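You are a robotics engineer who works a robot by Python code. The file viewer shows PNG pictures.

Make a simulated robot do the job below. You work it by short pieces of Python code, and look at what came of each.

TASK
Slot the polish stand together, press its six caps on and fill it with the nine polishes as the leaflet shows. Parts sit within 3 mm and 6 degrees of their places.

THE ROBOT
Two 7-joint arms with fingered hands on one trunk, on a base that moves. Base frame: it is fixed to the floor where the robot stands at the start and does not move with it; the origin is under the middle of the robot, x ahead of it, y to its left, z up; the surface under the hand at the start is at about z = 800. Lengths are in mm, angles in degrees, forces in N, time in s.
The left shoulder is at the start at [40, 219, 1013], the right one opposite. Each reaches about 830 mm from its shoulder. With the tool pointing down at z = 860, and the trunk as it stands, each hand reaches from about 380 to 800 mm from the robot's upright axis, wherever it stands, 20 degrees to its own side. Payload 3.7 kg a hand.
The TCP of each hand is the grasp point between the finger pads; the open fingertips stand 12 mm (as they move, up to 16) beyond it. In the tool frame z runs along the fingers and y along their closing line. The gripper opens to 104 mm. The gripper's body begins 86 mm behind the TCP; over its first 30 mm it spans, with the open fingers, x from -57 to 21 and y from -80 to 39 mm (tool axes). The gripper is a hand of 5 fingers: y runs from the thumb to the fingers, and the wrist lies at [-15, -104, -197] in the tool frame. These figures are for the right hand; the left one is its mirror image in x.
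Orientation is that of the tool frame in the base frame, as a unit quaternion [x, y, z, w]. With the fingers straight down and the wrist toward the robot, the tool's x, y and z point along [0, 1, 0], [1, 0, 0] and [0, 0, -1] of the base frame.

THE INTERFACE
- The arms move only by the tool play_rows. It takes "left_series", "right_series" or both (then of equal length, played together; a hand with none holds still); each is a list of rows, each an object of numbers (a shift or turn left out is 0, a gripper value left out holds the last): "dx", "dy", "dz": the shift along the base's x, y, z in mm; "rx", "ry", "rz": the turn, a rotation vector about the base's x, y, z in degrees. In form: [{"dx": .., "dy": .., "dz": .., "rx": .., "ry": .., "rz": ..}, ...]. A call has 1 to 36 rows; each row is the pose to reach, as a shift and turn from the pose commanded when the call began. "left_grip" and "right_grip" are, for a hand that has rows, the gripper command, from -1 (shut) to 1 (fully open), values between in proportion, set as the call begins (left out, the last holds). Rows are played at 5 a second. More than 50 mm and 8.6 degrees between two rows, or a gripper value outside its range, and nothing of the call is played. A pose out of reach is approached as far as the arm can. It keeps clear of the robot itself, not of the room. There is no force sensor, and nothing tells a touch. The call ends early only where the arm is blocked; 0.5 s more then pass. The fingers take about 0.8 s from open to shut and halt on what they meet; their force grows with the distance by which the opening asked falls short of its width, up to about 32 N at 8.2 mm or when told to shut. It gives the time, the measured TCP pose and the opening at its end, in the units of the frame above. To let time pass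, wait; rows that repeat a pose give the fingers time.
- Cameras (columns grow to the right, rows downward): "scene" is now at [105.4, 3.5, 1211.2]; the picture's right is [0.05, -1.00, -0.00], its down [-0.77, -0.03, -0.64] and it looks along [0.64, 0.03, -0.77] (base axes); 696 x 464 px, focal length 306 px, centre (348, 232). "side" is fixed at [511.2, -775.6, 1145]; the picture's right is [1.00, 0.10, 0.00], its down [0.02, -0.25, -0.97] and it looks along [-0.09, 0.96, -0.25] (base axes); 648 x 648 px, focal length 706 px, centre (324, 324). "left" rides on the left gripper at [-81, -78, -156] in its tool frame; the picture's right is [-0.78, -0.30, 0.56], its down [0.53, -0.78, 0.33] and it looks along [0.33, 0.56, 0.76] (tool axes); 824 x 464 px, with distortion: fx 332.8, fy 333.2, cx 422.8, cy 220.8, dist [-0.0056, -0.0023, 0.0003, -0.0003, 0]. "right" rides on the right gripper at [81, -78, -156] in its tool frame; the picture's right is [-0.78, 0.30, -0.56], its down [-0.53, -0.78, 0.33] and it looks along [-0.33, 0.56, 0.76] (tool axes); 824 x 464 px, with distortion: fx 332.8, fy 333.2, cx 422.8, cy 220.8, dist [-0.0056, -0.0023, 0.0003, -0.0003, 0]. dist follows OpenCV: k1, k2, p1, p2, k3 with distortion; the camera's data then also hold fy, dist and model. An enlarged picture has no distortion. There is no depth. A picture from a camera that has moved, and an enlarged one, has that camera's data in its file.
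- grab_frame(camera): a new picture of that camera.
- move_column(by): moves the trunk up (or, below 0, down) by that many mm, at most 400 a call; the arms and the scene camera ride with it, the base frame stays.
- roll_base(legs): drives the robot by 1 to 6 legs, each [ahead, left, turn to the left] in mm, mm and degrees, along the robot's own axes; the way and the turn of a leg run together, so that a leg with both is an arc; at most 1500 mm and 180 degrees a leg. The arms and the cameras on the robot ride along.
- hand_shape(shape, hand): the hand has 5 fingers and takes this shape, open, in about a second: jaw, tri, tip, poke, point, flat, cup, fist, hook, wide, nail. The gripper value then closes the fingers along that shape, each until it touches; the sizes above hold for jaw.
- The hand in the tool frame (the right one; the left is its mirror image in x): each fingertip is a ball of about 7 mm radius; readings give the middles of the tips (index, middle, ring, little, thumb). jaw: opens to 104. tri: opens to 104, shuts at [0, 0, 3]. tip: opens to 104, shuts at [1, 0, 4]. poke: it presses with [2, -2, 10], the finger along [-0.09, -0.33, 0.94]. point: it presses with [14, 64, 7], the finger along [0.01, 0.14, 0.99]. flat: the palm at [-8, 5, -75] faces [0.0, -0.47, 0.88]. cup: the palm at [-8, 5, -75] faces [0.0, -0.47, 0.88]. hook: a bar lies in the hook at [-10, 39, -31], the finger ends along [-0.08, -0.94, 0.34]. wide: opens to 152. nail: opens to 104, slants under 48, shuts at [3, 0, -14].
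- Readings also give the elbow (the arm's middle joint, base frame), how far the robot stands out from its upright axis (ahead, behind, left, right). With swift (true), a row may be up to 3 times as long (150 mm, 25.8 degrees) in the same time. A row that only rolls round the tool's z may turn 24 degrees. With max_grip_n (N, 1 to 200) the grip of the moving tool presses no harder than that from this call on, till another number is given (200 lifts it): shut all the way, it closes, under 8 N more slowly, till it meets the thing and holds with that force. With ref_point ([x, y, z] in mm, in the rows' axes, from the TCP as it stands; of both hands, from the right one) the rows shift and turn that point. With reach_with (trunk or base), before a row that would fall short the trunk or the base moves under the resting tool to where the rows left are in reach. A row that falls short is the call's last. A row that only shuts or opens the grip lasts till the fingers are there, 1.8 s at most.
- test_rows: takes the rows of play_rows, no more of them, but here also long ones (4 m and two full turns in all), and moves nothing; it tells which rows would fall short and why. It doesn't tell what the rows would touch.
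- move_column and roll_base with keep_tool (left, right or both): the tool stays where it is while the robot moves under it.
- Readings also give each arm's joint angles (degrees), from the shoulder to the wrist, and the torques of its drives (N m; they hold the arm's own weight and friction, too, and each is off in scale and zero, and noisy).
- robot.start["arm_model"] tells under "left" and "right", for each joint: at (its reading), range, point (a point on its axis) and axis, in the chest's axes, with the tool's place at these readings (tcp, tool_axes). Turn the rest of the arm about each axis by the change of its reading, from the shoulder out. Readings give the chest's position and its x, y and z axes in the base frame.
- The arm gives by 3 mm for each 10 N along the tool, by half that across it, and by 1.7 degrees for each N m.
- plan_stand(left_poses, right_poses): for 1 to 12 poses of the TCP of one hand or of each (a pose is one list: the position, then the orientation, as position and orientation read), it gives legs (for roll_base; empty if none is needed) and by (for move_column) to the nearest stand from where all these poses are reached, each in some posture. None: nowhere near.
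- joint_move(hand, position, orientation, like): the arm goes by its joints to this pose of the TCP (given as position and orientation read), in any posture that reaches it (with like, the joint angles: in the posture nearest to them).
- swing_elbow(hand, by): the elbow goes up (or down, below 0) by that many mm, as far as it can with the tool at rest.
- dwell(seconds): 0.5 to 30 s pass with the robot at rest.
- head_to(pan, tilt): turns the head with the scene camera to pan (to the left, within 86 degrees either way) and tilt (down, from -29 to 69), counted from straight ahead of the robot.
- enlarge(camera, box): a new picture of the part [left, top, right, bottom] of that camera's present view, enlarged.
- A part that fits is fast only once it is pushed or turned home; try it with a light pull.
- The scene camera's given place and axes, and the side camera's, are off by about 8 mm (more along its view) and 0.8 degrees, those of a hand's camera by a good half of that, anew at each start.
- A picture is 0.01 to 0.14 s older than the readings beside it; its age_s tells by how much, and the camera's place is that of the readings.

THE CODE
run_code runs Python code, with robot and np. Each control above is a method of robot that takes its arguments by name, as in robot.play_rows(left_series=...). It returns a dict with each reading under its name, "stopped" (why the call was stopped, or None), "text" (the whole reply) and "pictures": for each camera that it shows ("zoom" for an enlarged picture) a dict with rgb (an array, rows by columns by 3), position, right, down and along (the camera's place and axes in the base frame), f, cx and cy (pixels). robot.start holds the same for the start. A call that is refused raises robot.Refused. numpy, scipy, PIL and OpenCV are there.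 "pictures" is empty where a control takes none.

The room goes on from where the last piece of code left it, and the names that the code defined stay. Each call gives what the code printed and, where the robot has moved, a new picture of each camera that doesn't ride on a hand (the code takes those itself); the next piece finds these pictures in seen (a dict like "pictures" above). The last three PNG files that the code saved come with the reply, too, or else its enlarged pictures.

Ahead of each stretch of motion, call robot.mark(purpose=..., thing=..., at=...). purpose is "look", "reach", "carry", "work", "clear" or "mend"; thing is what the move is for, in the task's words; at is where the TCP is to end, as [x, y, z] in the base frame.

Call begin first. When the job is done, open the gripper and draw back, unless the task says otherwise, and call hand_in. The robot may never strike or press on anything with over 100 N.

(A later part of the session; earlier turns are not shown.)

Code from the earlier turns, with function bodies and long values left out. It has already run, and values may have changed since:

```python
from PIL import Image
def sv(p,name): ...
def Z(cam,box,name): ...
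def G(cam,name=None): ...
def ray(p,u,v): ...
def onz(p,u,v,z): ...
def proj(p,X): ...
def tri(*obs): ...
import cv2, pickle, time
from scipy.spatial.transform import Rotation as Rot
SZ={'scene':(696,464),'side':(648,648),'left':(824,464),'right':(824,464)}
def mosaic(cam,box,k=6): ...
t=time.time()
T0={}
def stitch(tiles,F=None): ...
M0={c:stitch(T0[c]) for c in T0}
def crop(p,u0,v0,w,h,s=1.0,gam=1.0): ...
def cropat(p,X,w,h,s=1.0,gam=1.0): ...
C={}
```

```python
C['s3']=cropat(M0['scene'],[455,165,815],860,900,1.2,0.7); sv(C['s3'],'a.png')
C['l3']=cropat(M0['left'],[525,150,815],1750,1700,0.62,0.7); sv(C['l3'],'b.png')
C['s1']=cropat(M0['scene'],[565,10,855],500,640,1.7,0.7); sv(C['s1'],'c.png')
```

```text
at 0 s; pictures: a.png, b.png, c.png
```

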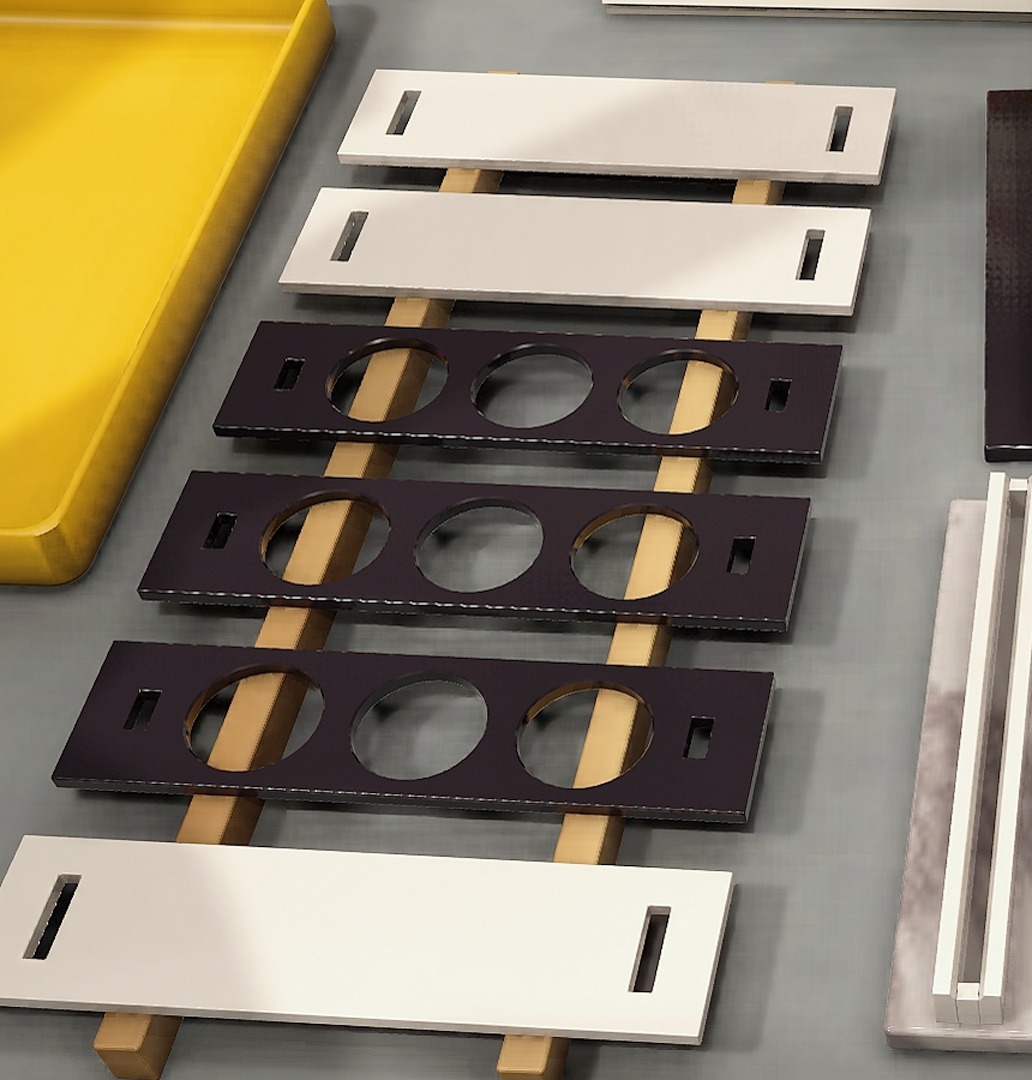

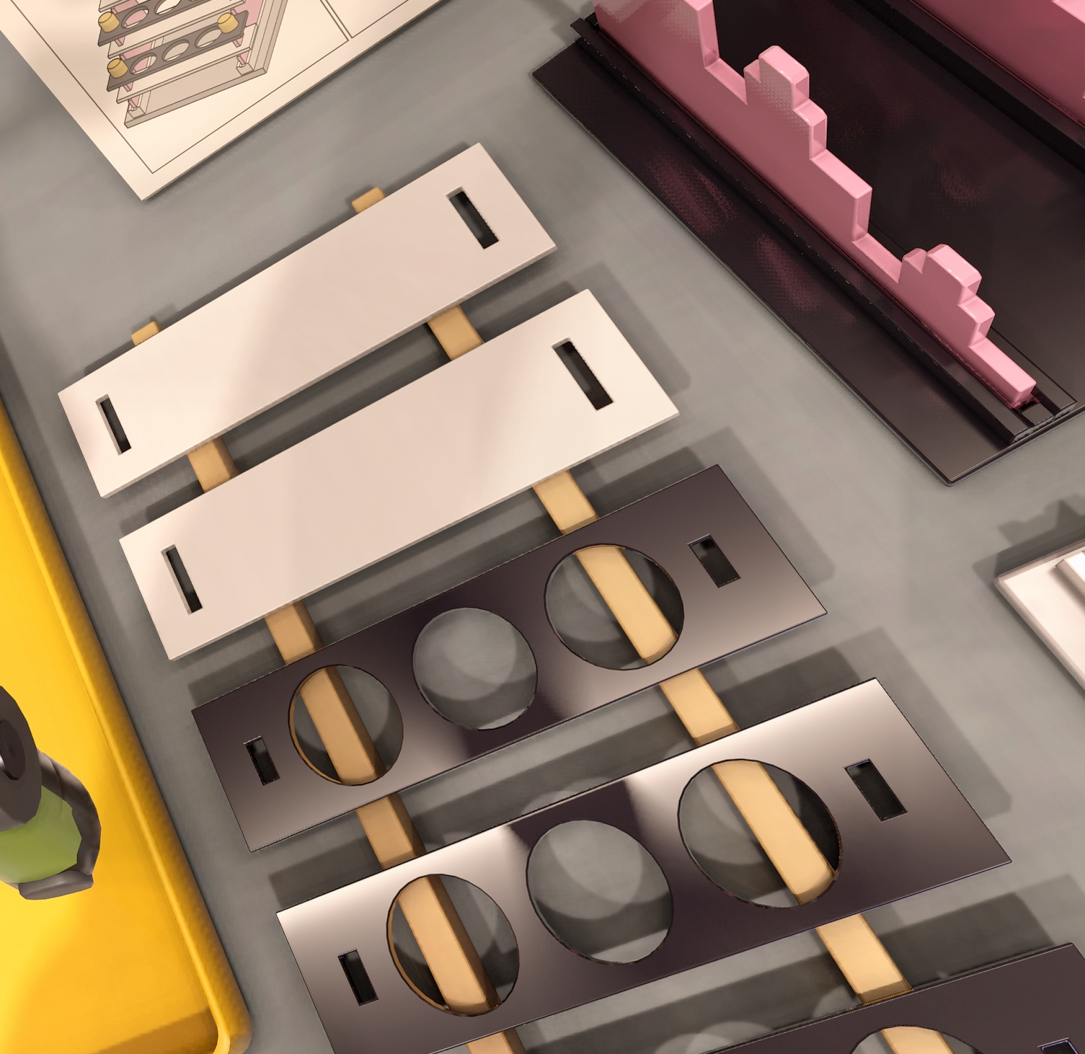

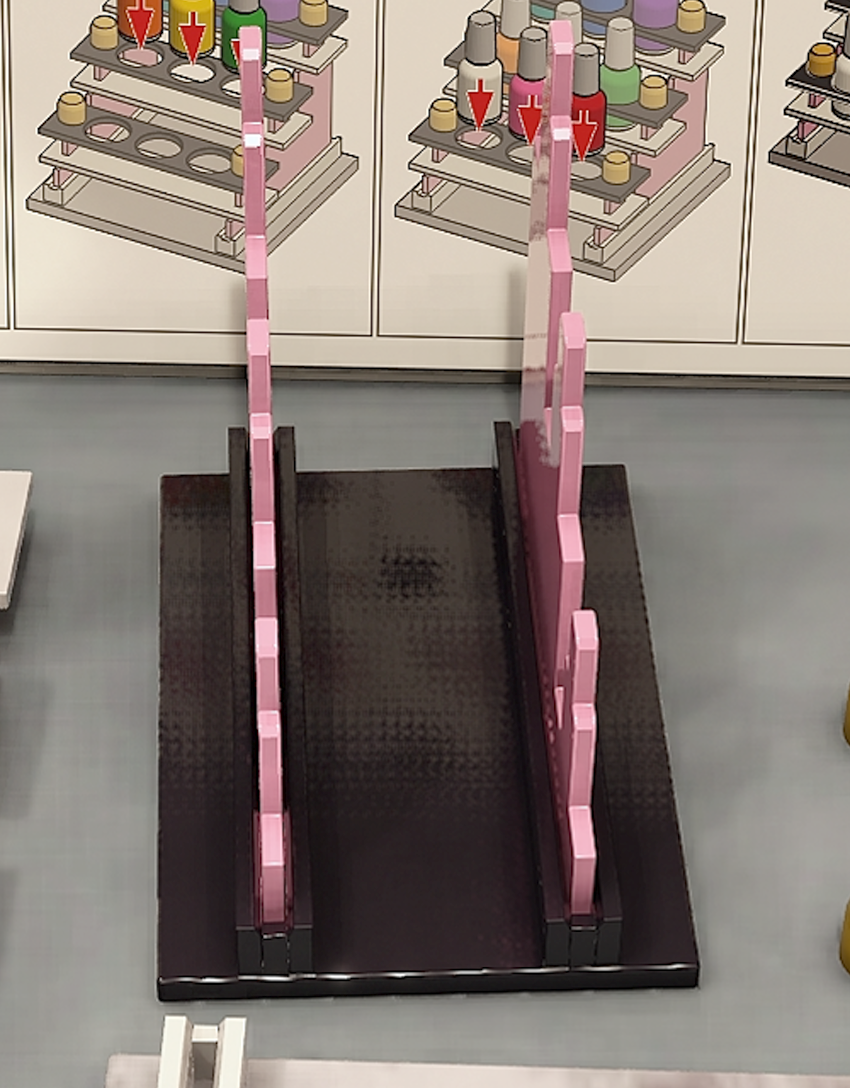

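```python
from scipy.optimize import least_squares
for k,c in [('d1','side'),('l1','left'),('r1','right'),('s2','scene'),('r2','right'),('d2','side'),('s3','scene'),('l3','left'),('s1','scene')]: C[k]['cam']=c
for c in M0: M0[c]['cam']=c
P=dict(z0=805.,bx=405.,by=-19.,ba=0.,bT=8.,bLx=152.,bLy=162.,Yg=62.,Wr=14.,Lr=146.,Hr=12.,
       TL=46.,SH=30.,H1=26.,tw=20.,th=20.,uw=10.,uh=14.,pt=4.,
       pRx=570.,pRy=-14.,pRa=4.,pRz=812.,pLx=566.,pLy=40.,pLa=4.,
       sz=825.,sL=152.,sW=40.,st=4.,slw=5.5,sll=21.5,slk=11.5,hd=32.,hs=36.)
for i,x in enumerate([340,395,448,502,555,608]): P.update({f's{i}x':x,f's{i}y':160.,f's{i}a':0.})
for c in SZ:
    for j in range(6): P[f'c_{c}{j}']=0.
def orth(p):
    R=np.stack([p['right'],p['down'],p['along']],1); U,_,Vt=np.linalg.svd(R); return U@Vt
def cal(p,P):
    c=p['cam']; e=np.array([P[f'c_{c}{j}'] for j in range(6)])
    if 'shot' in p: e=e+np.array([P.get(f"n_{p['shot']}_{j}",0.) for j in range(6)])
    R=orth(p); R2=R@Rot.from_rotvec(np.radians(e[3:])).as_matrix()
    q=dict(p); q.update(position=np.array(p['position'])+R@e[:3],right=R2[:,0],down=R2[:,1],along=R2[:,2]); return q
def Rz(a): a=np.radians(a); return np.array([[np.cos(a),-np.sin(a),0],[np.sin(a),np.cos(a),0],[0,0,1]])
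def pose(P,n):
    if n=='b': return Rz(P['ba']),np.array([P['bx'],P['by'],P['z0']])
    R=Rz(P[n+'a'])@Rot.from_rotvec(np.radians([P.get(n+'rx',0),P.get(n+'ry',0),0])).as_matrix()
    z=P.get(n+'z', P['sz'] if n[0]=='s' else P['pRz'])
    return R,np.array([P[n+'x'],P[n+'y'],z])
def W(P,n,l): R,t=pose(P,n); return np.asarray(l,float)@R.T+t
obs=[]
def rail(side,fb,io,top=1):
    return lambda P: W(P,'b',[fb*P['Lr']/2, side*(P['Yg']+io*P['Wr']/2), P['bT']+top*P['Hr']])
for k,l in {'s2':[((1,1,1),210,95),((1,1,-1),271,97),((1,-1,1),148,659),((1,-1,-1),221,662),((-1,1,-1),776,112),((-1,1,1),837,113),((-1,-1,-1),829,685),((-1,-1,1),905,687),((1,-1,1,0),151,689),((1,-1,-1,0),223,692),((-1,-1,-1,0),824,714),((-1,-1,1,0),899,717)],
 'r2':[((1,1,1),398,64),((1,1,-1),469,104),((-1,1,-1),990,397),((-1,1,1),1045,429),((-1,-1,-1),479,978),((-1,-1,1),561,1009),((1,1,-1,0),479,133)],
 'd2':[((1,1,1),913,77),((1,1,-1),910,98),((1,-1,1),157,51),((1,-1,-1),144,72),((-1,1,-1),873,355),((-1,1,1),867,393),((1,-1,-1,0),144,135),((1,1,-1,0),908,163),((-1,1,1,0),866,459)]}.items():
    for a,u,v in l: obs.append((k,rail(*a),u,v))
def bc(fb,lr,top): return lambda P: W(P,'b',[fb*P['bLx']/2,lr*P['bLy']/2,top*P['bT']])
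obs+=[('s2',bc(1,1,1),166,124),('s2',bc(1,-1,1),877,144),('s2',bc(-1,1,1),95,698),('s2',bc(-1,-1,1),952,729),('s2',bc(-1,1,0),98,718),('s2',bc(-1,-1,0),949,750),('d2',bc(1,-1,0),881,532),('d2',bc(1,-1,1),882,490),('r2',bc(-1,-1,1),621,1047),('r2',bc(1,1,1),363,59)]
def sc(i,fb,lr): return lambda P: W(P,f's{i}',[fb*P['sW']/2,lr*P['sL']/2,0])
cs=[(1,1),(1,-1),(-1,1),(-1,-1)]
for k,d in {'s3':{5:[(375,69),(896,88),(337,153),(880,173)],4:[(320,187),(871,209),(278,282),(853,305)],3:[(259,320),(843,345),(214,426),(822,452)],2:[(191,470),(810,498),(137,590),(786,620)],1:[(114,641),(775,673),(51,778),(747,812)],0:[(24,835),(733,872),None,(700,1036)]},
 'l3':{5:[(58,393),(479,142),(102,495),(556,245)],4:[(119,540),(588,289),(170,658),(679,411)],3:[(192,711),(717,464),(250,851),(827,612)],2:[(276,913),(876,678),None,(1012,861)]},
 'd1':{4:[(411,232),None,(253,227),None],3:[(192,224),None,(35,219),None]},
 'r1':{5:[None,(329,181),None,(177,265)],4:[None,(112,300),None,None]}}.items():
    for i,l in d.items():
        for c_,uv in zip(cs,l):
            if uv: obs.append((k,sc(i,*c_),*uv))
def pc(n,tier,where,face):
    def f(P):
        xc=(tier-1)*P['TL']; h=P['H1']+tier*P['SH']
        x={'f':-P['TL']/2,'tf':-P['tw']/2,'tb':P['tw']/2,'b':P['TL']/2}[where]
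        return W(P,n,[xc+x,face*P['pt']/2,h])
    return f
def ptop(n,tier): return lambda P: W(P,n,[(tier-1)*P['TL'],0,P['H1']+tier*P['SH']+P['th']+P['uh']])
for k,n,face,l in [('d1','pR',-1,[(0,'f',120,598),(0,'tf',189,599),(0,'tb',293,600),(0,'b',361,601),(1,'f',366,454),(1,'tf',434,455),(1,'tb',540,456),(1,'b',609,456),(2,'f',616,305),(2,'tf',685,306),(2,'tb',793,307),(2,'b',859,308)]),
  ('d1','pL',-1,[(0,'f',103,493),(0,'tf',167,494),(0,'b',328,495),(1,'f',332,357),(1,'tf',397,358),(1,'b',560,359),(2,'f',567,217),(2,'tf',632,218)]),
  ('l1','pR',1,[(2,'b',283,145),(2,'tb',331,176),(2,'tf',411,227),(2,'f',465,261),(1,'b',455,343),(1,'tb',510,381),(1,'tf',597,441),(1,'f',659,484),(0,'b',633,546),(0,'tb',695,591),(0,'tf',791,662),(0,'f',860,713)]),
  ('l1','pL',1,[(2,'b',46,321),(2,'tb',82,353),(2,'f',196,449),(1,'b',204,514),(1,'tb',250,555),(1,'f',373,663),(0,'b',371,711),(0,'tb',423,758),(0,'f',558,883)]),
  ('r1','pL',-1,[(0,'f',148,687),(0,'tf',201,643),(0,'tb',274,579),(0,'b',322,536),(1,'f',310,422),(1,'tf',358,384),(1,'tb',426,329),(1,'b',470,290),(2,'f',469,158)]),
  ('r1','pR',-1,[(0,'f',487,866),(0,'tf',529,820),(0,'tb',588,754),(1,'f',636,615),(1,'tf',675,575),(1,'tb',731,514),(2,'f',785,369)]),
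  ('s1','pR',1,[(0,'f',571,848),(1,'f',561,545),(2,'f',552,258)]),('s1','pL',1,[(0,'f',261,856),(1,'f',255,552),(2,'f',247,264)]),('s1','pL',-1,[(0,'f',284,856),(1,'f',276,552),(2,'f',267,264)])]:
    for t_,w_,u,v in l: obs.append((k,pc(n,t_,w_,face),u,v))
obs+=[('d1',ptop('pR',0),244,428),('d1',ptop('pR',1),494,280),('d1',ptop('pR',2),748,130),('d1',ptop('pL',0),219,333),('d1',ptop('pL',1),452,194),('d1',ptop('pL',2),689,51),
      ('l1',ptop('pR',2),385,75),('l1',ptop('pR',1),586,305),('l1',ptop('pR',0),795,546),('r1',ptop('pL',1),373,195),('r1',ptop('pL',0),204,472)]
def fit(P,free,resf,prior={},loss='soft_l1',fs=2.,**kw):
    def f(x):
        Q=dict(P); Q.update(zip(free,x))
        return np.concatenate([resf(Q),[(Q[k]-m)/s for k,(m,s) in prior.items() if k in free]])
    s=least_squares(f,np.array([P.get(k,0.) for k in free],float),loss=loss,f_scale=fs,x_scale='jac',**kw)
    Q=dict(P); Q.update(zip(free,map(float,s.x)))
    cov=np.linalg.pinv(s.jac.T@s.jac); return Q,dict(zip(free,np.sqrt(np.diag(cov)))),s
camprior={}
for c in SZ:
    for j in range(6): camprior[f'c_{c}{j}']=(0,([5,5,8,.5,.5,.5] if c in('scene','side') else [2.8,2.8,4,.3,.3,.3])[j])
def res_pts(Q):
    cc={k:cal(C[k],Q) for k in set(o[0] for o in obs)}
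    return np.concatenate([(proj(cc[k],f(Q))-[u,v])/1.5 for k,f,u,v in obs])
free=[k for k in P if k not in('H1','th','uw','st','slw','sll','slk','hd','hs')]
P,sd,s=fit(P,free,res_pts,camprior)
r=res_pts(P).reshape(-1,2)*1.5; print('rms',r.std(),np.abs(r).max())
print({k:(round(P[k],2),round(sd[k],2)) for k in free})
print([(obs[i][0],obs[i][2:],r[i].round(1)) for i in np.where(np.abs(r).max(1)>3)[0]])
```

```text
rms 1.5038474885252824 6.5475973329618
{'z0': (802.11, np.float64(3.95)), 'bx': (398.64, np.float64(2.29)), 'by': (-11.73, np.float64(2.02)), 'ba': (0.4, np.float64(0.18)), 'bT': (7.35, np.float64(0.28)), 'bLx': (151.16, np.float64(1.24)), 'bLy': (162.69, np.float64(1.32)), 'Yg': (63.71, np.float64(0.52)), 'Wr': (13.75, np.float64(0.18)), 'Lr': (146.39, np.float64(1.17)), 'Hr': (11.8, np.float64(0.2)), 'TL': (45.82, np.float64(0.37)), 'SH': (30.23, np.float64(0.26)), 'tw': (19.86, np.float64(0.21)), 'uh': (14.27, np.float64(0.31)), 'pt': (4.14, np.float64(0.15)), 'pRx': (577.24, np.float64(2.87)), 'pRy': (-7.16, np.float64(2.11)), 'pRa': (4.68, np.float64(0.2)), 'pRz': (801.66, np.float64(3.79)), 'pLx': (572.66, np.float64(2.88)), 'pLy': (48.37, np.float64(2.23)), 'pLa': (4.56, np.float64(0.2)), 'sz': (816.29, np.float64(3.89)), 'sL': (155.7, np.float64(1.27)), 'sW': (39.39, np.float64(0.34)), 's0x': (336.69, np.float64(2.44)), 's0y': (182.81, np.float64(2.81)), 's0a': (-0.82, np.float64(0.23)), 's1x': (391.45, np.float64(2.46)), 's1y': (181.94, np.float64(2.8)), 's1a': (-0.76, np.float64(0.23)), 's2x': (446.18, np.float64(2.55)), 's2y': (181.4, np.float64(2.79)), 's2a': (-0.77, np.float64(0.21)), 's3x': (501.19, np.float64(2.71)), 's3y': (180.66, np.float64(2.8)), 's3a': (-0.71, np.float64(0.2)), 's4x': (556.3, np.float64(2.94)), 's4y': (180.0, np.float64(2.82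)), 's4a': (-0.75, np.float64(0.2)), 's5x': (611.25, np.float64(3.22)), 's5y': (179.3, np.float64(2.85)), 's5a': (-0.66, np.float64(0.22)), 'c_scene0': (-3.77, np.float64(2.31)), 'c_scene1': (3.44, np.float64(2.49)), 'c_scene2': (-4.62, np.float64(3.08)), 'c_scene3': (-0.11, np.float64(0.1)), 'c_scene4': (-0.46, np.float64(0.14)), 'c_scene5': (-0.04, np.float64(0.14)), 'c_side0': (2.58, np.float64(3.05)), 'c_side1': (-1.27, np.float64(3.06)), 'c_side2': (-2.0, np.float64(5.89)), 'c_side3': (-0.74, np.float64(0.06)), 'c_side4': (0.25, np.float64(0.17)), 'c_side5': (-0.34, np.float64(0.09)), 'c_left0': (0.67, np.float64(2.32)), 'c_left1': (-0.8, np.float64(2.07)), 'c_left2': (-6.18, np.float64(2.85)), 'c_left3': (0.41, np.float64(0.19)), 'c_left4': (-0.02, np.float64(0.13)), 'c_left5': (0.12, np.float64(0.16)), 'c_right0': (-1.3, np.float64(2.1)), 'c_right1': (-0.78, np.float64(2.0)), 'c_right2': (4.55, np.float64(2.62)), 'c_right3': (-0.01, np.float64(0.14)), 'c_right4': (-0.06, np.float64(0.13)), 'c_right5': (-0.16, np.float64(0.16))}
[('s2', (271, 97), array([-0.2, -3.2])), ('s2', (776, 112), array([ 0. , -4.2])), ('s2', (837, 113), array([ 0.6, -3.5])), ('s2', (899, 717), array([-3.4,  0. ])), ('d2', (910, 98), array([-1.4,  6.4])), ('s2', (166, 124), array([ 1. , -5.2])), ('s2', (877, 144), array([-0.8, -5.3])), ('d2', (881, 532), array([-3.5, -0. ])), ('d2', (882, 490), array([-3.8,  0.3])), ('l1', (633, 546), array([-0.2,  4.1])), ('r1', (274, 579), array([ 1.3, -3.2])), ('r1', (426, 329), array([ 1.6, -3.8])), ('s1', (571, 848), array([3.2, 1.7])), ('s1', (561, 545), array([1.9, 5.9])), ('s1', (255, 552), array([-1.7,  6.5])), ('s1', (276, 552), array([0.3, 6. ]))]
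at 0 s; pictures: none, as the robot has not moved
```

```python
from scipy.ndimage import map_coordinates
def rect(x0,x1,y0,y1,z): 
    c=[(x0,y0,z),(x1,y0,z),(x1,y1,z),(x0,y1,z)]; return [(c[i],c[(i+1)%4]) for i in range(4)]
def circ(cx,cy,z,r,n=16):
    a=np.arange(n)*2*np.pi/n; d=np.pi/n*0.6
    return [((cx+r*np.cos(t)+r*d*np.sin(t),cy+r*np.sin(t)-r*d*np.cos(t),z),(cx+r*np.cos(t)-r*d*np.sin(t),cy+r*np.sin(t)+r*d*np.cos(t),z)) for t in a]
KIND={'b':'base','pR':'panel','pL':'panel','s0':'white','s4':'white','s5':'white','s1':'black','s2':'black','s3':'black'}
def geom(P,n):
    k=KIND[n]; E=[];B=[]
    if k=='base':
        a,b=P['bLx']/2,P['bLy']/2; T=P['bT']; H=T+P['Hr']; L=P['Lr']/2; w=P['Wr']/2; g=P.get('gt',6.4)/2
        E+=rect(-a,a,-b,b,T); B.append((-a,a,-b,b,0,T))
        for s in(1,-1):
            y=s*P['Yg']
            E+=rect(-L,L,y+g,y+w,H)+rect(-L,L,y-w,y-g,H)+rect(-L,L,y-w,y+w,T)
            for sx in(1,-1):
                for sy in(1,-1): E.append(((sx*L,y+sy*w,T),(sx*L,y+sy*w,H)))
            B+=[(-L,L,y+g,y+w,T,H),(-L,L,y-w,y-g,T,H)]
    elif k=='panel':
        TL=P['TL'];t=P['pt']/2; o=[(-1.5*TL,0)]
        for i in range(3):
            xc=(i-1)*TL;h=P['H1']+i*P['SH'];a=P['tw']/2;u=P['uw']/2;h2=h+P['th'];h3=h2+P['uh']
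            o+=[(xc-TL/2,h),(xc-a,h),(xc-a,h2),(xc-u,h2),(xc-u,h3),(xc+u,h3),(xc+u,h2),(xc+a,h2),(xc+a,h),(xc+TL/2,h)]
            B+=[(xc-TL/2,xc+TL/2,-t,t,0,h),(xc-a,xc+a,-t,t,h,h2),(xc-u,xc+u,-t,t,h2,h3)]
        o.append((1.5*TL,0))
        for i in range(len(o)):
            a_,b_=o[i],o[(i+1)%len(o)]
            for s in(1,-1): E.append(((a_[0],s*t,a_[1]),(b_[0],s*t,b_[1])))
    elif k in('white','black'):
        a,b=P['sW']/2,P['sL']/2; E+=rect(-a,a,-b,b,0)+rect(-a,a,-b,b,-P['st']); B.append((-a,a,-b,b,-P['st'],0))
        l=(P['sll'] if k=='white' else P['slk'])/2; w=P['slw']/2
        for s in(1,-1): E+=rect(-l,l,s*P['Yg']-w,s*P['Yg']+w,0)
        if k=='black':
            for j in(-1,0,1): E+=circ(0,j*P['hs'],0,P['hd']/2)
    elif k in GEOM: E,B=GEOM[k](P)
    return np.array(E,float),np.array(B,float)
GEOM={}
def occluded(X,o,P,names,extra=[]):
    occ=np.zeros(len(X),bool); L=[(pose(P,n),geom(P,n)[1]) for n in names]+extra
    for (R,t),B in L:
        Xl=(X-t)@R; d=(o-t)@R-Xl; d[np.abs(d)<1e-9]=1e-9
        for b in B:
            lo=b[0::2]+0.12;hi=b[1::2]-0.12
            t1=(lo-Xl)/d;t2=(hi-Xl)/d
            tn=np.minimum(t1,t2).max(1);tf=np.maximum(t1,t2).min(1)
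            occ|=(tn<tf)&(tf>0)&(tn<1)
    return occ
def samples(P,n,step=2.0,marg=1.6):
    E,_=geom(P,n); I=[];T=[]
    for i,(a,b) in enumerate(E):
        L=np.linalg.norm(b-a); m=int((L-2*marg)/step)+1
        ts=np.linspace(marg/L,1-marg/L,m) if m>1 else [0.5]
        I+=[i]*len(ts);T+=list(ts)
    return np.array(I),np.array(T)
def spts(P,n,I,T):
    E,_=geom(P,n); return W(P,n,E[I,0]+(E[I,1]-E[I,0])*T[:,None]), W(P,n,E[I,1])-W(P,n,E[I,0])
def prep(p):
    if 'g' not in p: p['g']=cv2.GaussianBlur(np.sqrt(p['rgb'].astype(np.float32)+4)*16,(0,0),1.0)
    return p['g']
def match(p,P,n,names,rng_mm,extra=[],thr=2.5,mask=None,step=2.0):
    q=cal(p,P); I,T=samples(P,n,step); X,D=spts(P,n,I,T); g=prep(p); H,Wd=g.shape[:2]
    uv=proj(q,X); z=(X-q['position'])@q['along']; t=proj(q,X+D/np.linalg.norm(D,axis=1)[:,None]*0.5)-uv
    tl=np.linalg.norm(t,axis=1); sc_=q['f']/z
    ok=(z>20)&(uv[:,0]>8)&(uv[:,0]<Wd-8)&(uv[:,1]>8)&(uv[:,1]<H-8)&(tl>0.1*sc_)&~occluded(X,q['position'],P,names,extra)
    if mask is not None: ok&=mask(X,uv)
    I,T,uv,t,sc_=I[ok],T[ok],uv[ok],t[ok]/tl[ok,None],sc_[ok]
    if len(I)==0: return None
    nrm=np.stack([-t[:,1],t[:,0]],1); R=int(np.ceil(rng_mm*np.median(sc_)))+2; s=np.arange(-R,R+.1,0.5)
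    prof=0
    for a in(-2,0,2):
        c=uv[:,None]+nrm[:,None]*s[None,:,None]+t[:,None]*a-0.5
        prof=prof+np.stack([map_coordinates(g[...,k],[c[...,1],c[...,0]],order=1,mode='nearest') for k in range(3)],-1)/3
    gr=np.linalg.norm(prof[:,2:]-prof[:,:-2],axis=-1)/np.sqrt(3); s=s[1:-1]
    pk=np.zeros_like(gr,bool); pk[:,1:-1]=(gr[:,1:-1]>=gr[:,:-2])&(gr[:,1:-1]>gr[:,2:])
    score=np.where(pk&(gr>thr),gr**0.7*np.exp(-0.5*(s[None]/(0.6*rng_mm*sc_[:,None]))**2),0)
    j=score.argmax(1); ar=np.arange(len(j)); good=(score[ar,j]>0)&(prof.max((1,2))>34)&(prof.max(2).min(1)>32.5); j=np.clip(j,1,len(s)-2)
    a,b,c=gr[ar,j-1],gr[ar,j],gr[ar,j+1]; off=s[j]+0.5*np.clip(0.5*(a-c)/(a-2*b+c-1e-9),-1,1)
    m=uv+nrm*off[:,None]
    return dict(p=p,n=n,I=I[good],T=T[good],m=m[good],nrm=nrm[good],sc=sc_[good])
def eres(Ms,Q,sig=0.25):
    out=[];cc={}
    for m in Ms:
        if id(m['p']) not in cc: cc[id(m['p'])]=cal(m['p'],Q)
        X,_=spts(Q,m['n'],m['I'],m['T']); out.append(((proj(cc[id(m['p'])],X)-m['m'])*m['nrm']).sum(1)/m['sc']/sig*m.get('w',1))
    return np.concatenate(out)
def overlay(p,P,names,name=None,occ=None,extra=[],gam=0.8,Ms=[]):
    q=cal(p,P); im=(255*(p['rgb']/255.)**gam).astype(np.uint8).copy()
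    for n in names:
        I,T=samples(P,n,1.0,0.01); X,_=spts(P,n,I,T); v=~occluded(X,q['position'],P,occ or names,extra)&((X-q['position'])@q['along']>10)
        for u in proj(q,X[v]):
            if abs(u).max()<1e4: cv2.circle(im,(int((u[0]-.5)*16),int((u[1]-.5)*16)),14,(0,255,0),-1,cv2.LINE_AA,4)
    if name: Image.fromarray(im).save(name)
    return im
for k in('pRz',): P[k]+=0
names=list(KIND)
P.update(gt=6.4)
railbox=None
def mk(cam,n):
    def f(X,uv):
        ok=np.ones(len(X),bool)
        if KIND[n]=='panel': ok&=X[:,2]>P['z0']+19
        if n=='b' and cam=='side': ok&=(X[:,1]>0)|(X[:,0]>462)
        return ok
    return f
free=[k for k in P if k not in('H1',)]
for it,rg in enumerate([1.2,0.8,0.6]):
    Ms=[m for c in M0 for n in names for m in [match(M0[c],P,n,names,rg,mask=mk(c,n),step=3)] if m and len(m['I'])>3]
    P,sd,s=fit(P,free,lambda Q:eres(Ms,Q,0.5),camprior,loss='cauchy',fs=0.6,max_nfev=12)
    r=eres(Ms,P,1); print(len(r),np.median(np.abs(r)))
print({k:round(P[k],2) for k in free})
overlay(C['d1'],P,names,'a.png'); overlay(C['s3'],P,names,'b.png'); overlay(C['r2'],P,names,'c.png');
```

```text
7212 0.09675264674268784
7235 0.07560189359152386
7471 0.07654107451786982
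{'z0': -4186.23, 'bx': 392.74, 'by': -14.4, 'ba': 0.51, 'bT': 5011.73, 'bLx': 145.07, 'bLy': 156.47, 'Yg': 61.37, 'Wr': 13.41, 'Lr': 140.62, 'Hr': 11.53, 'TL': 44.03, 'SH': 28.8, 'tw': 18.69, 'th': 19.16, 'uw': 9.15, 'uh': 13.44, 'pt': 3.72, 'pRx': 564.27, 'pRy': -9.47, 'pRa': 4.94, 'pRz': 816.6, 'pLx': 559.68, 'pLy': 44.02, 'pLa': 4.89, 'sz': 833.07, 'sL': 149.51, 'sW': 38.14, 'st': 3.43, 'slw': 4.83, 'sll': 20.08, 'slk': 10.65, 'hd': 29.15, 'hs': 36.4, 's0x': 332.31, 's0y': 172.66, 's0a': -0.66, 's1x': 385.06, 's1y': 172.07, 's1a': -0.67, 's2x': 437.7, 's2y': 171.49, 's2a': -0.64, 's3x': 490.49, 's3y': 170.89, 's3a': -0.69, 's4x': 543.26, 's4y': 170.36, 's4a': -0.65, 's5x': 596.0, 's5y': 169.8, 's5a': -0.64, 'c_scene0': -0.47, 'c_scene1': -1.08, 'c_scene2': -3.07, 'c_scene3': -0.03, 'c_scene4': -0.44, 'c_scene5': -0.23, 'c_side0': -1.32, 'c_side1': -6.48, 'c_side2': 26.91, 'c_side3': -0.43, 'c_side4': 0.0, 'c_side5': -0.17, 'c_left0': 7.71, 'c_left1': -0.75, 'c_left2': -13.77, 'c_left3': 0.11, 'c_left4': 0.11, 'c_left5': 0.22, 'c_right0': -2.6, 'c_right1': 0.07, 'c_right2': 1.85, 'c_right3': 0.15, 'c_right4': -0.21, 'c_right5': -0.37, 'gt': 6.45}
at 0 s; pictures: a.png, b.png, c.png
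```

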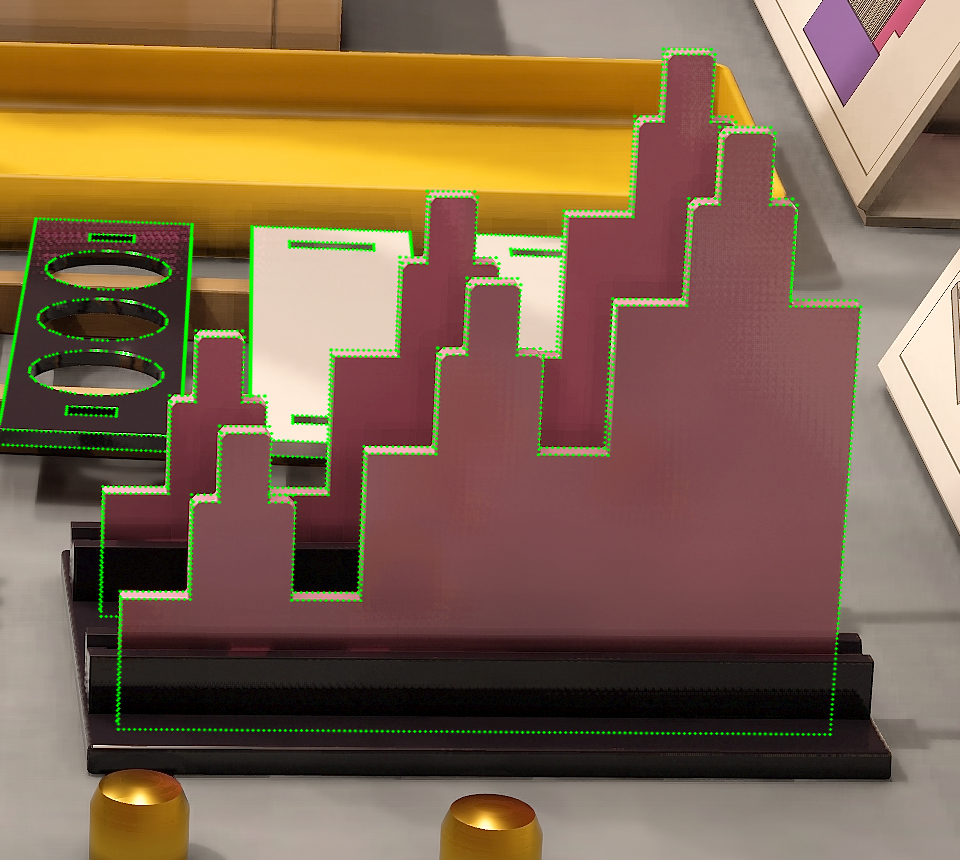

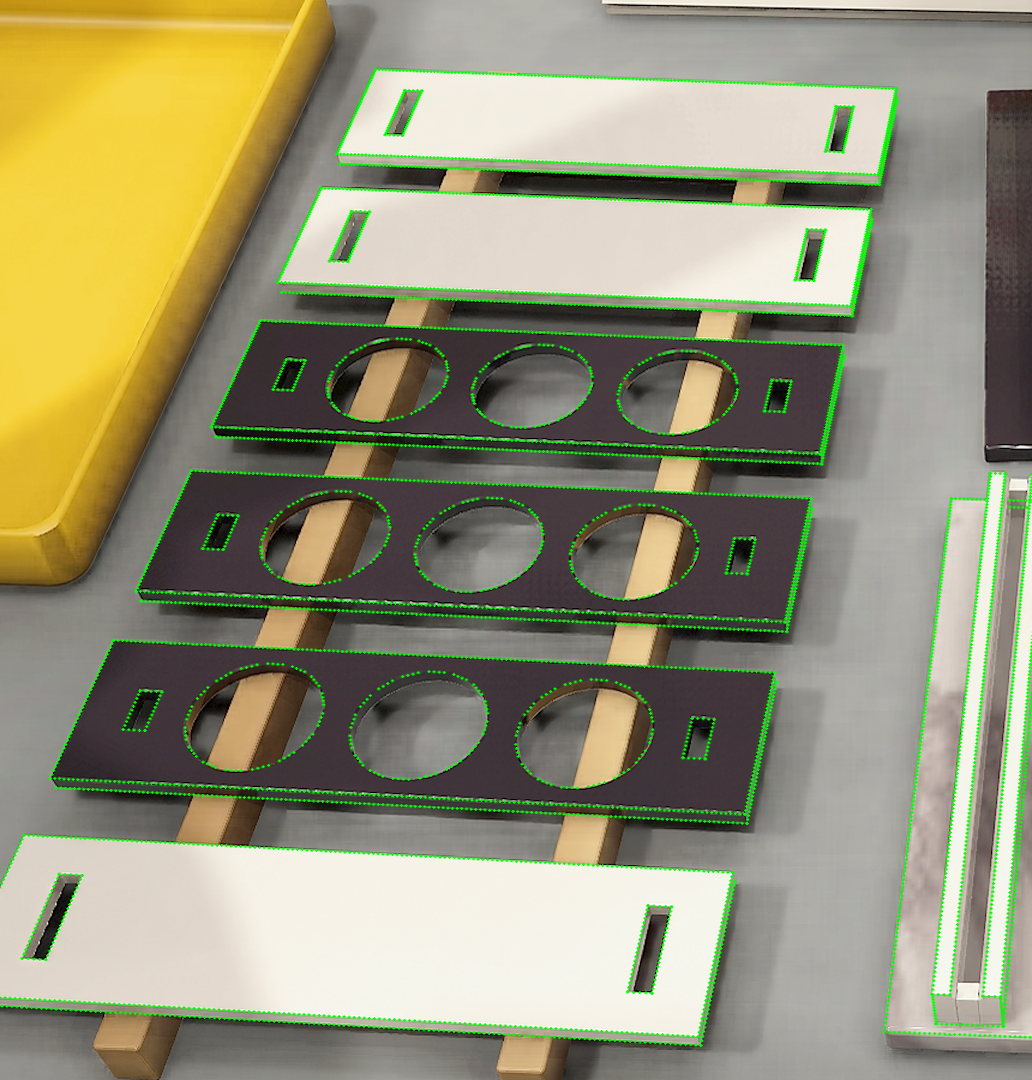

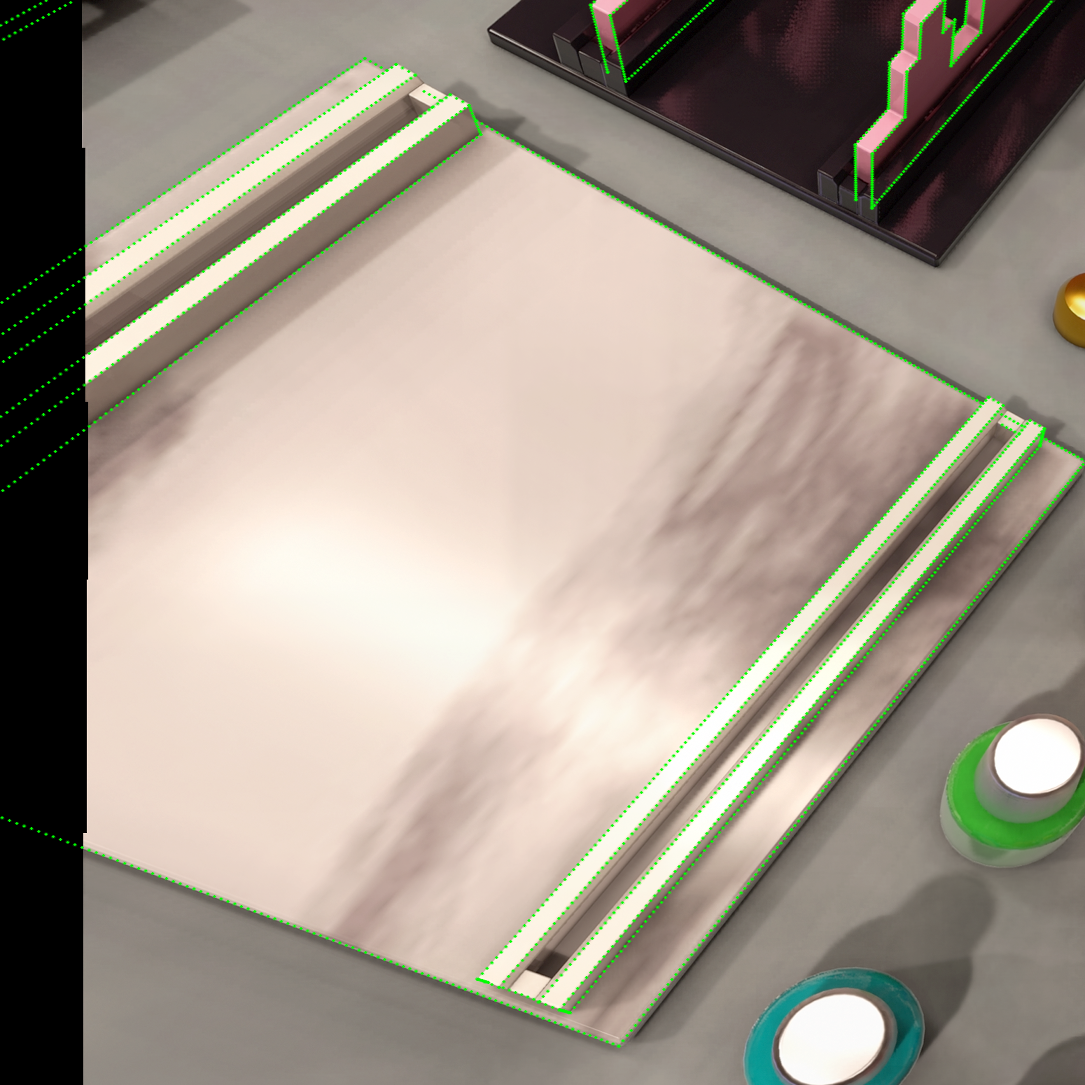

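```python
def rob(r,c): return np.sign(r)*c*np.sqrt(np.log1p((r/c)**2))
def fit(P,free,resf,prior={},**kw):
    pk=[k for k in prior if k in free]
    def f(x):
        Q=dict(P); Q.update(zip(free,x))
        return np.concatenate([resf(Q),[(Q[k]-prior[k][0])/prior[k][1] for k in pk]])
    x0=np.array([P.get(k,0.) for k in free],float)
    s=least_squares(lambda d:f(x0+d),np.zeros(len(free)),method='trf',diff_step=None,x_scale=1.0,**kw)
    Q=dict(P); Q.update(zip(free,map(float,x0+s.x)))
    cov=np.linalg.pinv(s.jac.T@s.jac); return Q,dict(zip(free,map(float,np.sqrt(np.diag(cov))))),s
P['z0']=P['z0']+P['bT']-7.5; P['bT']=7.5
pri=dict(camprior); pri.update(SH=(30,0.03),TL=(46,0.1),Yg=(64,0.2))
free=[k for k in P if k not in('H1','bT')]
P,sd,s=fit(P,free,lambda Q:rob(eres(Ms,Q,1),0.25)/0.8,pri,max_nfev=60)
Ms=[m for c in M0 for n in names for m in [match(M0[c],P,n,names,0.6,mask=mk(c,n),step=3)] if m and len(m['I'])>3]
P,sd,s=fit(P,free,lambda Q:rob(eres(Ms,Q,1),0.25)/0.8,pri,max_nfev=60)
print(np.median(np.abs(eres(Ms,P,1))))
print({k:(round(P[k],2),round(sd[k],2)) for k in free})
Ms0=Ms
S=robot.start
def tool(r,h): return Rot.from_quat(r[h+'_orientation']).as_matrix(),np.array(r[h+'_position'],float)
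def tips(r,h): R,t=tool(r,h); return np.array(r[h+'_fingertips'])@R.T+t
def snap(cam,X,half=60,k=None):
    p=G(cam); p['cam']=cam; q=cal(p,P); u,v=proj(q,X); z=(np.array(X)-q['position'])@q['along']; h=half*p['f']/z
    W_,H_=SZ[cam]
    box=[max(0,u-h),max(0,v-h),min(W_,u+h),min(H_,v+h)]
    m=stitch(mosaic(cam,box)); m['cam']=cam; return m
def drawballs(p,pts,r=7,gam=0.55):
    q=cal(p,P); im=(255*(p['rgb']/255.)**gam).astype(np.uint8).copy()
    for X in pts:
        d=X-q['position']; d/=np.linalg.norm(d); a=np.cross(d,[0.3,0.5,0.8]); a/=np.linalg.norm(a); b=np.cross(d,a)
        t=np.linspace(0,2*np.pi,40); 
        for u in proj(q,X+r*(np.cos(t)[:,None]*a+np.sin(t)[:,None]*b)): cv2.circle(im,(int(u[0]),int(u[1])),1,(255,0,0),-1)
    return im
tp=tips(S,'right'); print(tp)
F1=snap('side',tp.mean(0)*[0,1,1]+[404,0,30],85); Image.fromarray(drawballs(F1,tp)).save('a.png')
F2=snap('right',tp[4],35); Image.fromarray(drawballs(F2,tp)).save('b.png')
F3=snap('right',tp[0],45); Image.fromarray(drawballs(F3,tp)).save('c.png')
```

```text
0.07287245785930549
{'z0': (801.49, 2.18), 'bx': (397.56, 2.0), 'by': (-11.55, 1.86), 'ba': (0.36, 0.16), 'bLx': (151.34, 0.28), 'bLy': (163.2, 0.3), 'Yg': (64.01, 0.11), 'Wr': (14.0, 0.07), 'Lr': (146.69, 0.35), 'Hr': (12.02, 0.12), 'TL': (45.95, 0.07), 'SH': (30.0, 0.03), 'tw': (19.49, 0.14), 'th': (19.98, 0.19), 'uw': (9.54, 0.15), 'uh': (14.02, 0.21), 'pt': (3.89, 0.05), 'pRx': (576.52, 2.02), 'pRy': (-6.87, 1.94), 'pRa': (4.79, 0.17), 'pRz': (800.83, 2.17), 'pLx': (571.89, 2.05), 'pLy': (48.92, 1.94), 'pLa': (4.75, 0.17), 'sz': (816.83, 2.18), 'sL': (155.93, 0.27), 'sW': (39.79, 0.08), 'st': (3.57, 0.07), 'slw': (5.04, 0.12), 'sll': (20.95, 0.34), 'slk': (11.11, 0.35), 'hd': (30.38, 0.12), 'hs': (37.98, 0.12), 's0x': (335.07, 2.15), 's0y':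 (183.75, 1.91), 's0a': (-0.82, 0.18), 's1x': (390.09, 2.15), 's1y': (182.97, 1.9), 's1a': (-0.82, 0.17), 's2x': (444.99, 2.15), 's2y': (182.21, 1.91), 's2a': (-0.79, 0.17), 's3x': (500.05, 2.15), 's3y': (181.43, 1.93), 's3a': (-0.83, 0.17), 's4x': (555.1, 2.16), 's4y': (180.73, 1.97), 's4a': (-0.8, 0.17), 's5x': (610.1, 2.18), 's5y': (179.98, 2.01), 's5a': (-0.79, 0.18), 'c_scene0': (-5.4, 2.03), 'c_scene1': (4.41, 1.83), 'c_scene2': (-7.93, 2.33), 'c_scene3': (-0.04, 0.04), 'c_scene4': (-0.32, 0.11), 'c_scene5': (-0.11, 0.13), 'c_side0': (3.57, 2.74), 'c_side1': (3.44, 2.17), 'c_side2': (-1.17, 2.19), 'c_side3': (-0.44, 0.04), 'c_side4': (0.15, 0.16), 'c_side5': (-0.12, 0.05), 'c_left0': (-0.61, 1.86), 'c_left1': (-1.65, 1.94), 'c_left2': (-5.95, 2.27), 'c_left3': (0.2, 0.13), 'c_left4': (0.18, 0.09), 'c_left5': (0.32, 0.14), 'c_right0': (-0.92, 1.89), 'c_right1': (0.02, 1.82), 'c_right2': (3.86, 2.24), 'c_right3': (0.05, 0.11), 'c_right4': (-0.13, 0.09), 'c_right5': (-0.26, 0.13), 'gt': (6.73, 0.08)}
[[ 461.7  -209.1  1036.43]
 [ 463.09 -226.19 1035.  ]
 [ 463.1  -243.4  1038.48]
 [ 461.13 -258.73 1057.66]
 [ 345.1  -215.6  1036.68]]
at 0 s; pictures: a.png, b.png, c.png
```

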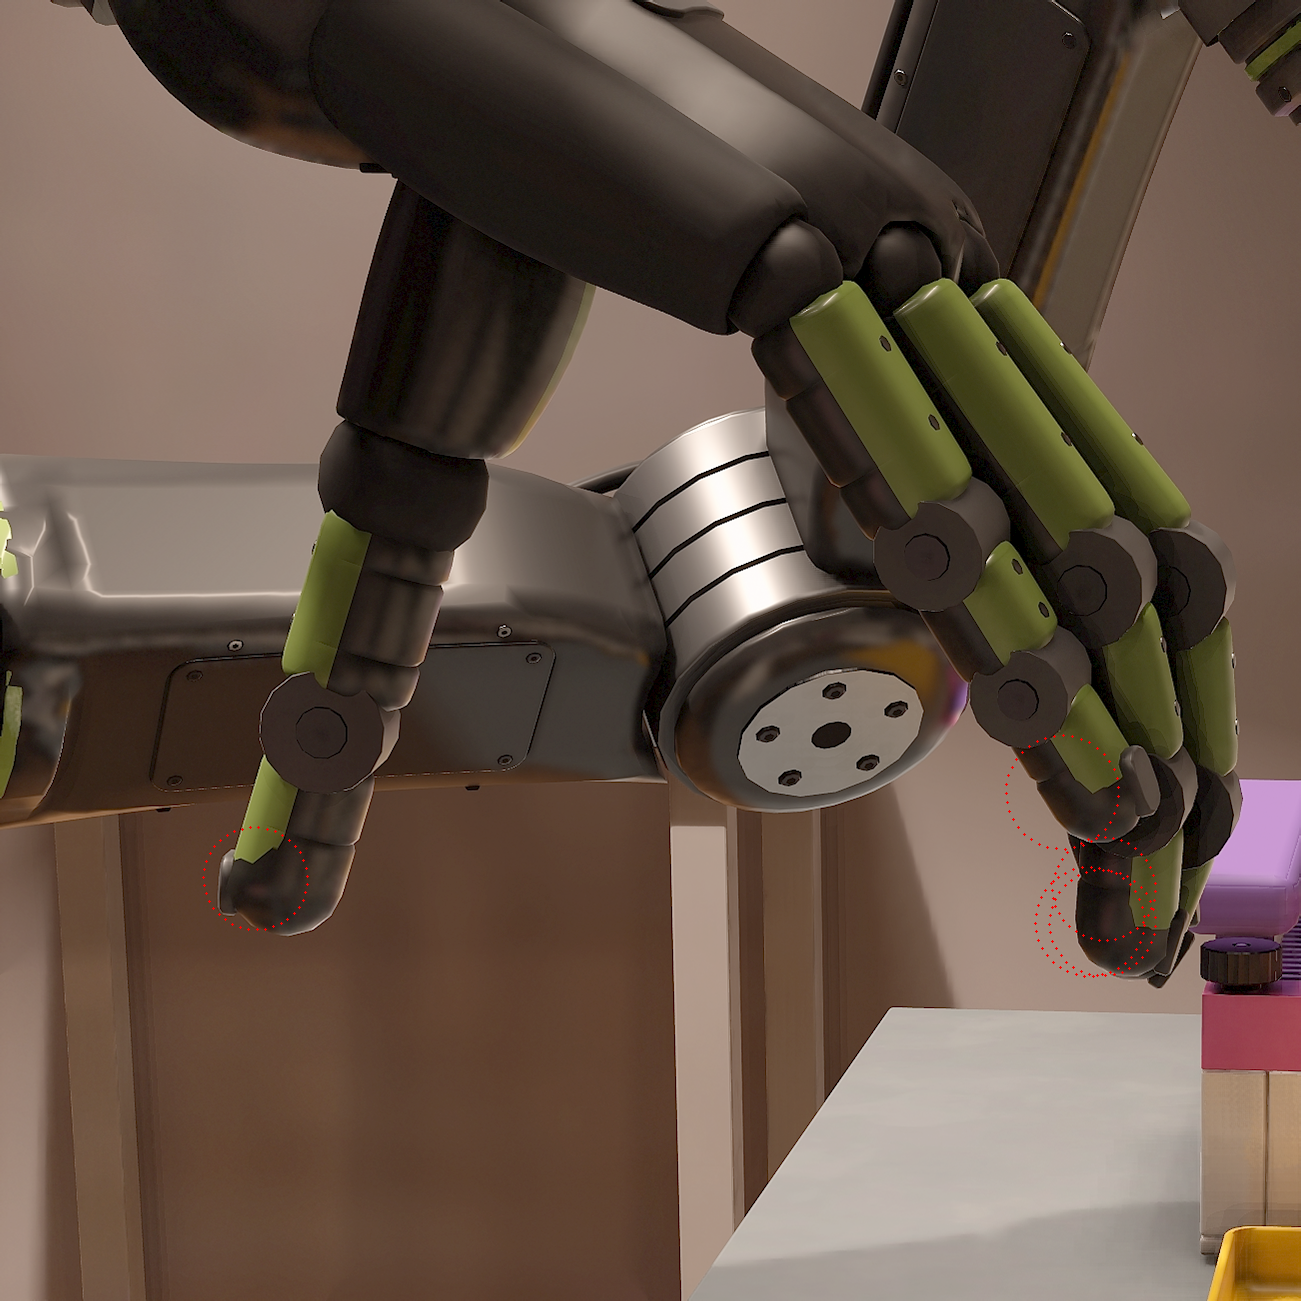

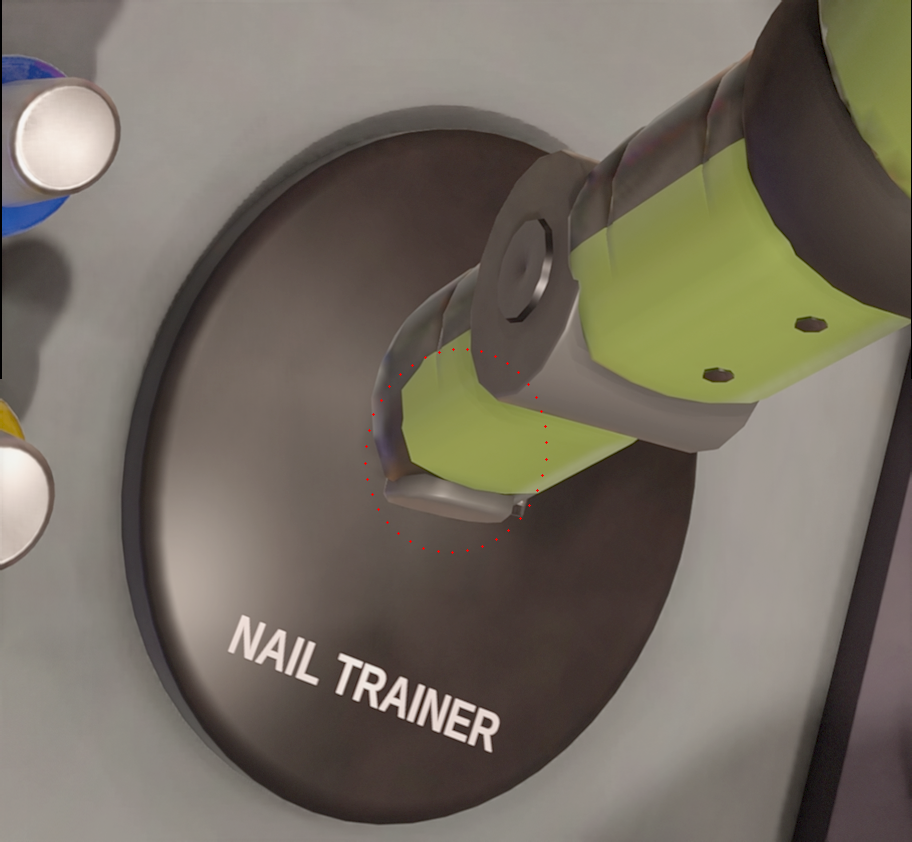

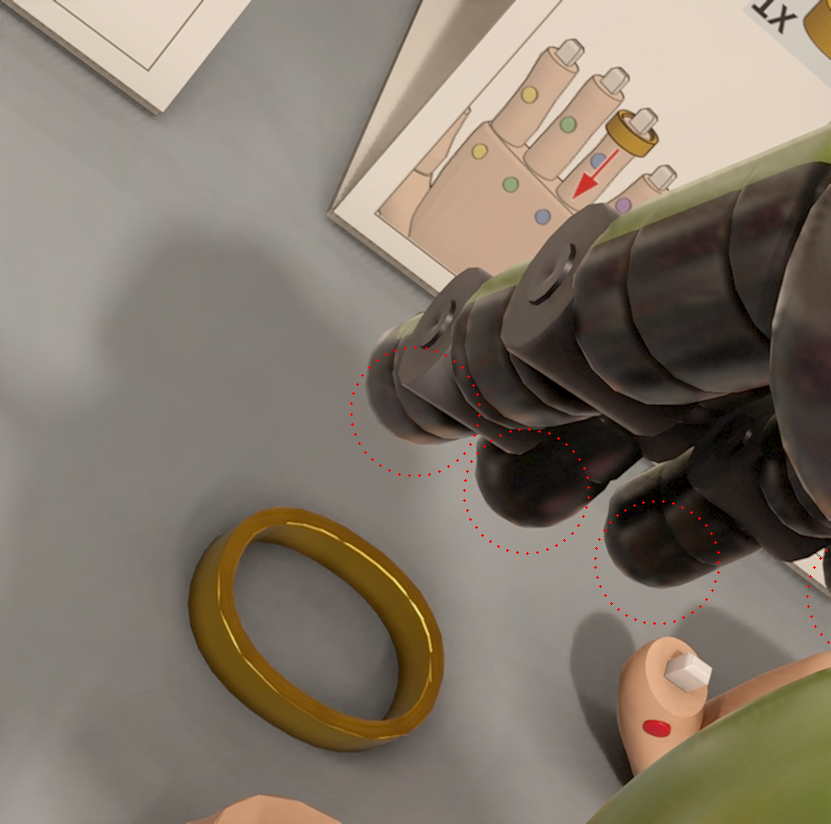

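```python
tl=tips(S,'left')
F4=snap('side',tl.mean(0)*[0,1,1]+[532,0,10],85); Image.fromarray(drawballs(F4,tl)).save('a.png')
F5=snap('left',tl[1],45); Image.fromarray(drawballs(F5,tl)).save('b.png')
F6=snap('scene',tp[4]*0.5+tp[0]*0.5,60); Image.fromarray(drawballs(F6,tp)).save('c.png')
for F,t_ in((F1,tp),(F3,tp),(F4,tl),(F5,tl),(F6,tp)): print(proj(cal(F,P),t_).round(0).tolist())
```

```text
[[1104.0, 889.0], [1103.0, 923.0], [1090.0, 922.0], [1063.0, 793.0], [256.0, 879.0]]
[[415.0, 412.0], [526.0, 492.0], [657.0, 563.0], [873.0, 596.0], [64.0, 1577.0]]
[[620.0, 442.0], [616.0, 439.0], [613.0, 410.0], [605.0, 323.0], [110.0, 427.0]]
[[546.0, 295.0], [442.0, 379.0], [315.0, 439.0], [108.0, 470.0], [871.0, 1390.0]]
[[218.0, 179.0], [300.0, 185.0], [399.0, 169.0], [546.0, 76.0], [534.0, 543.0]]
at 0 s; pictures: a.png, b.png, c.png
```

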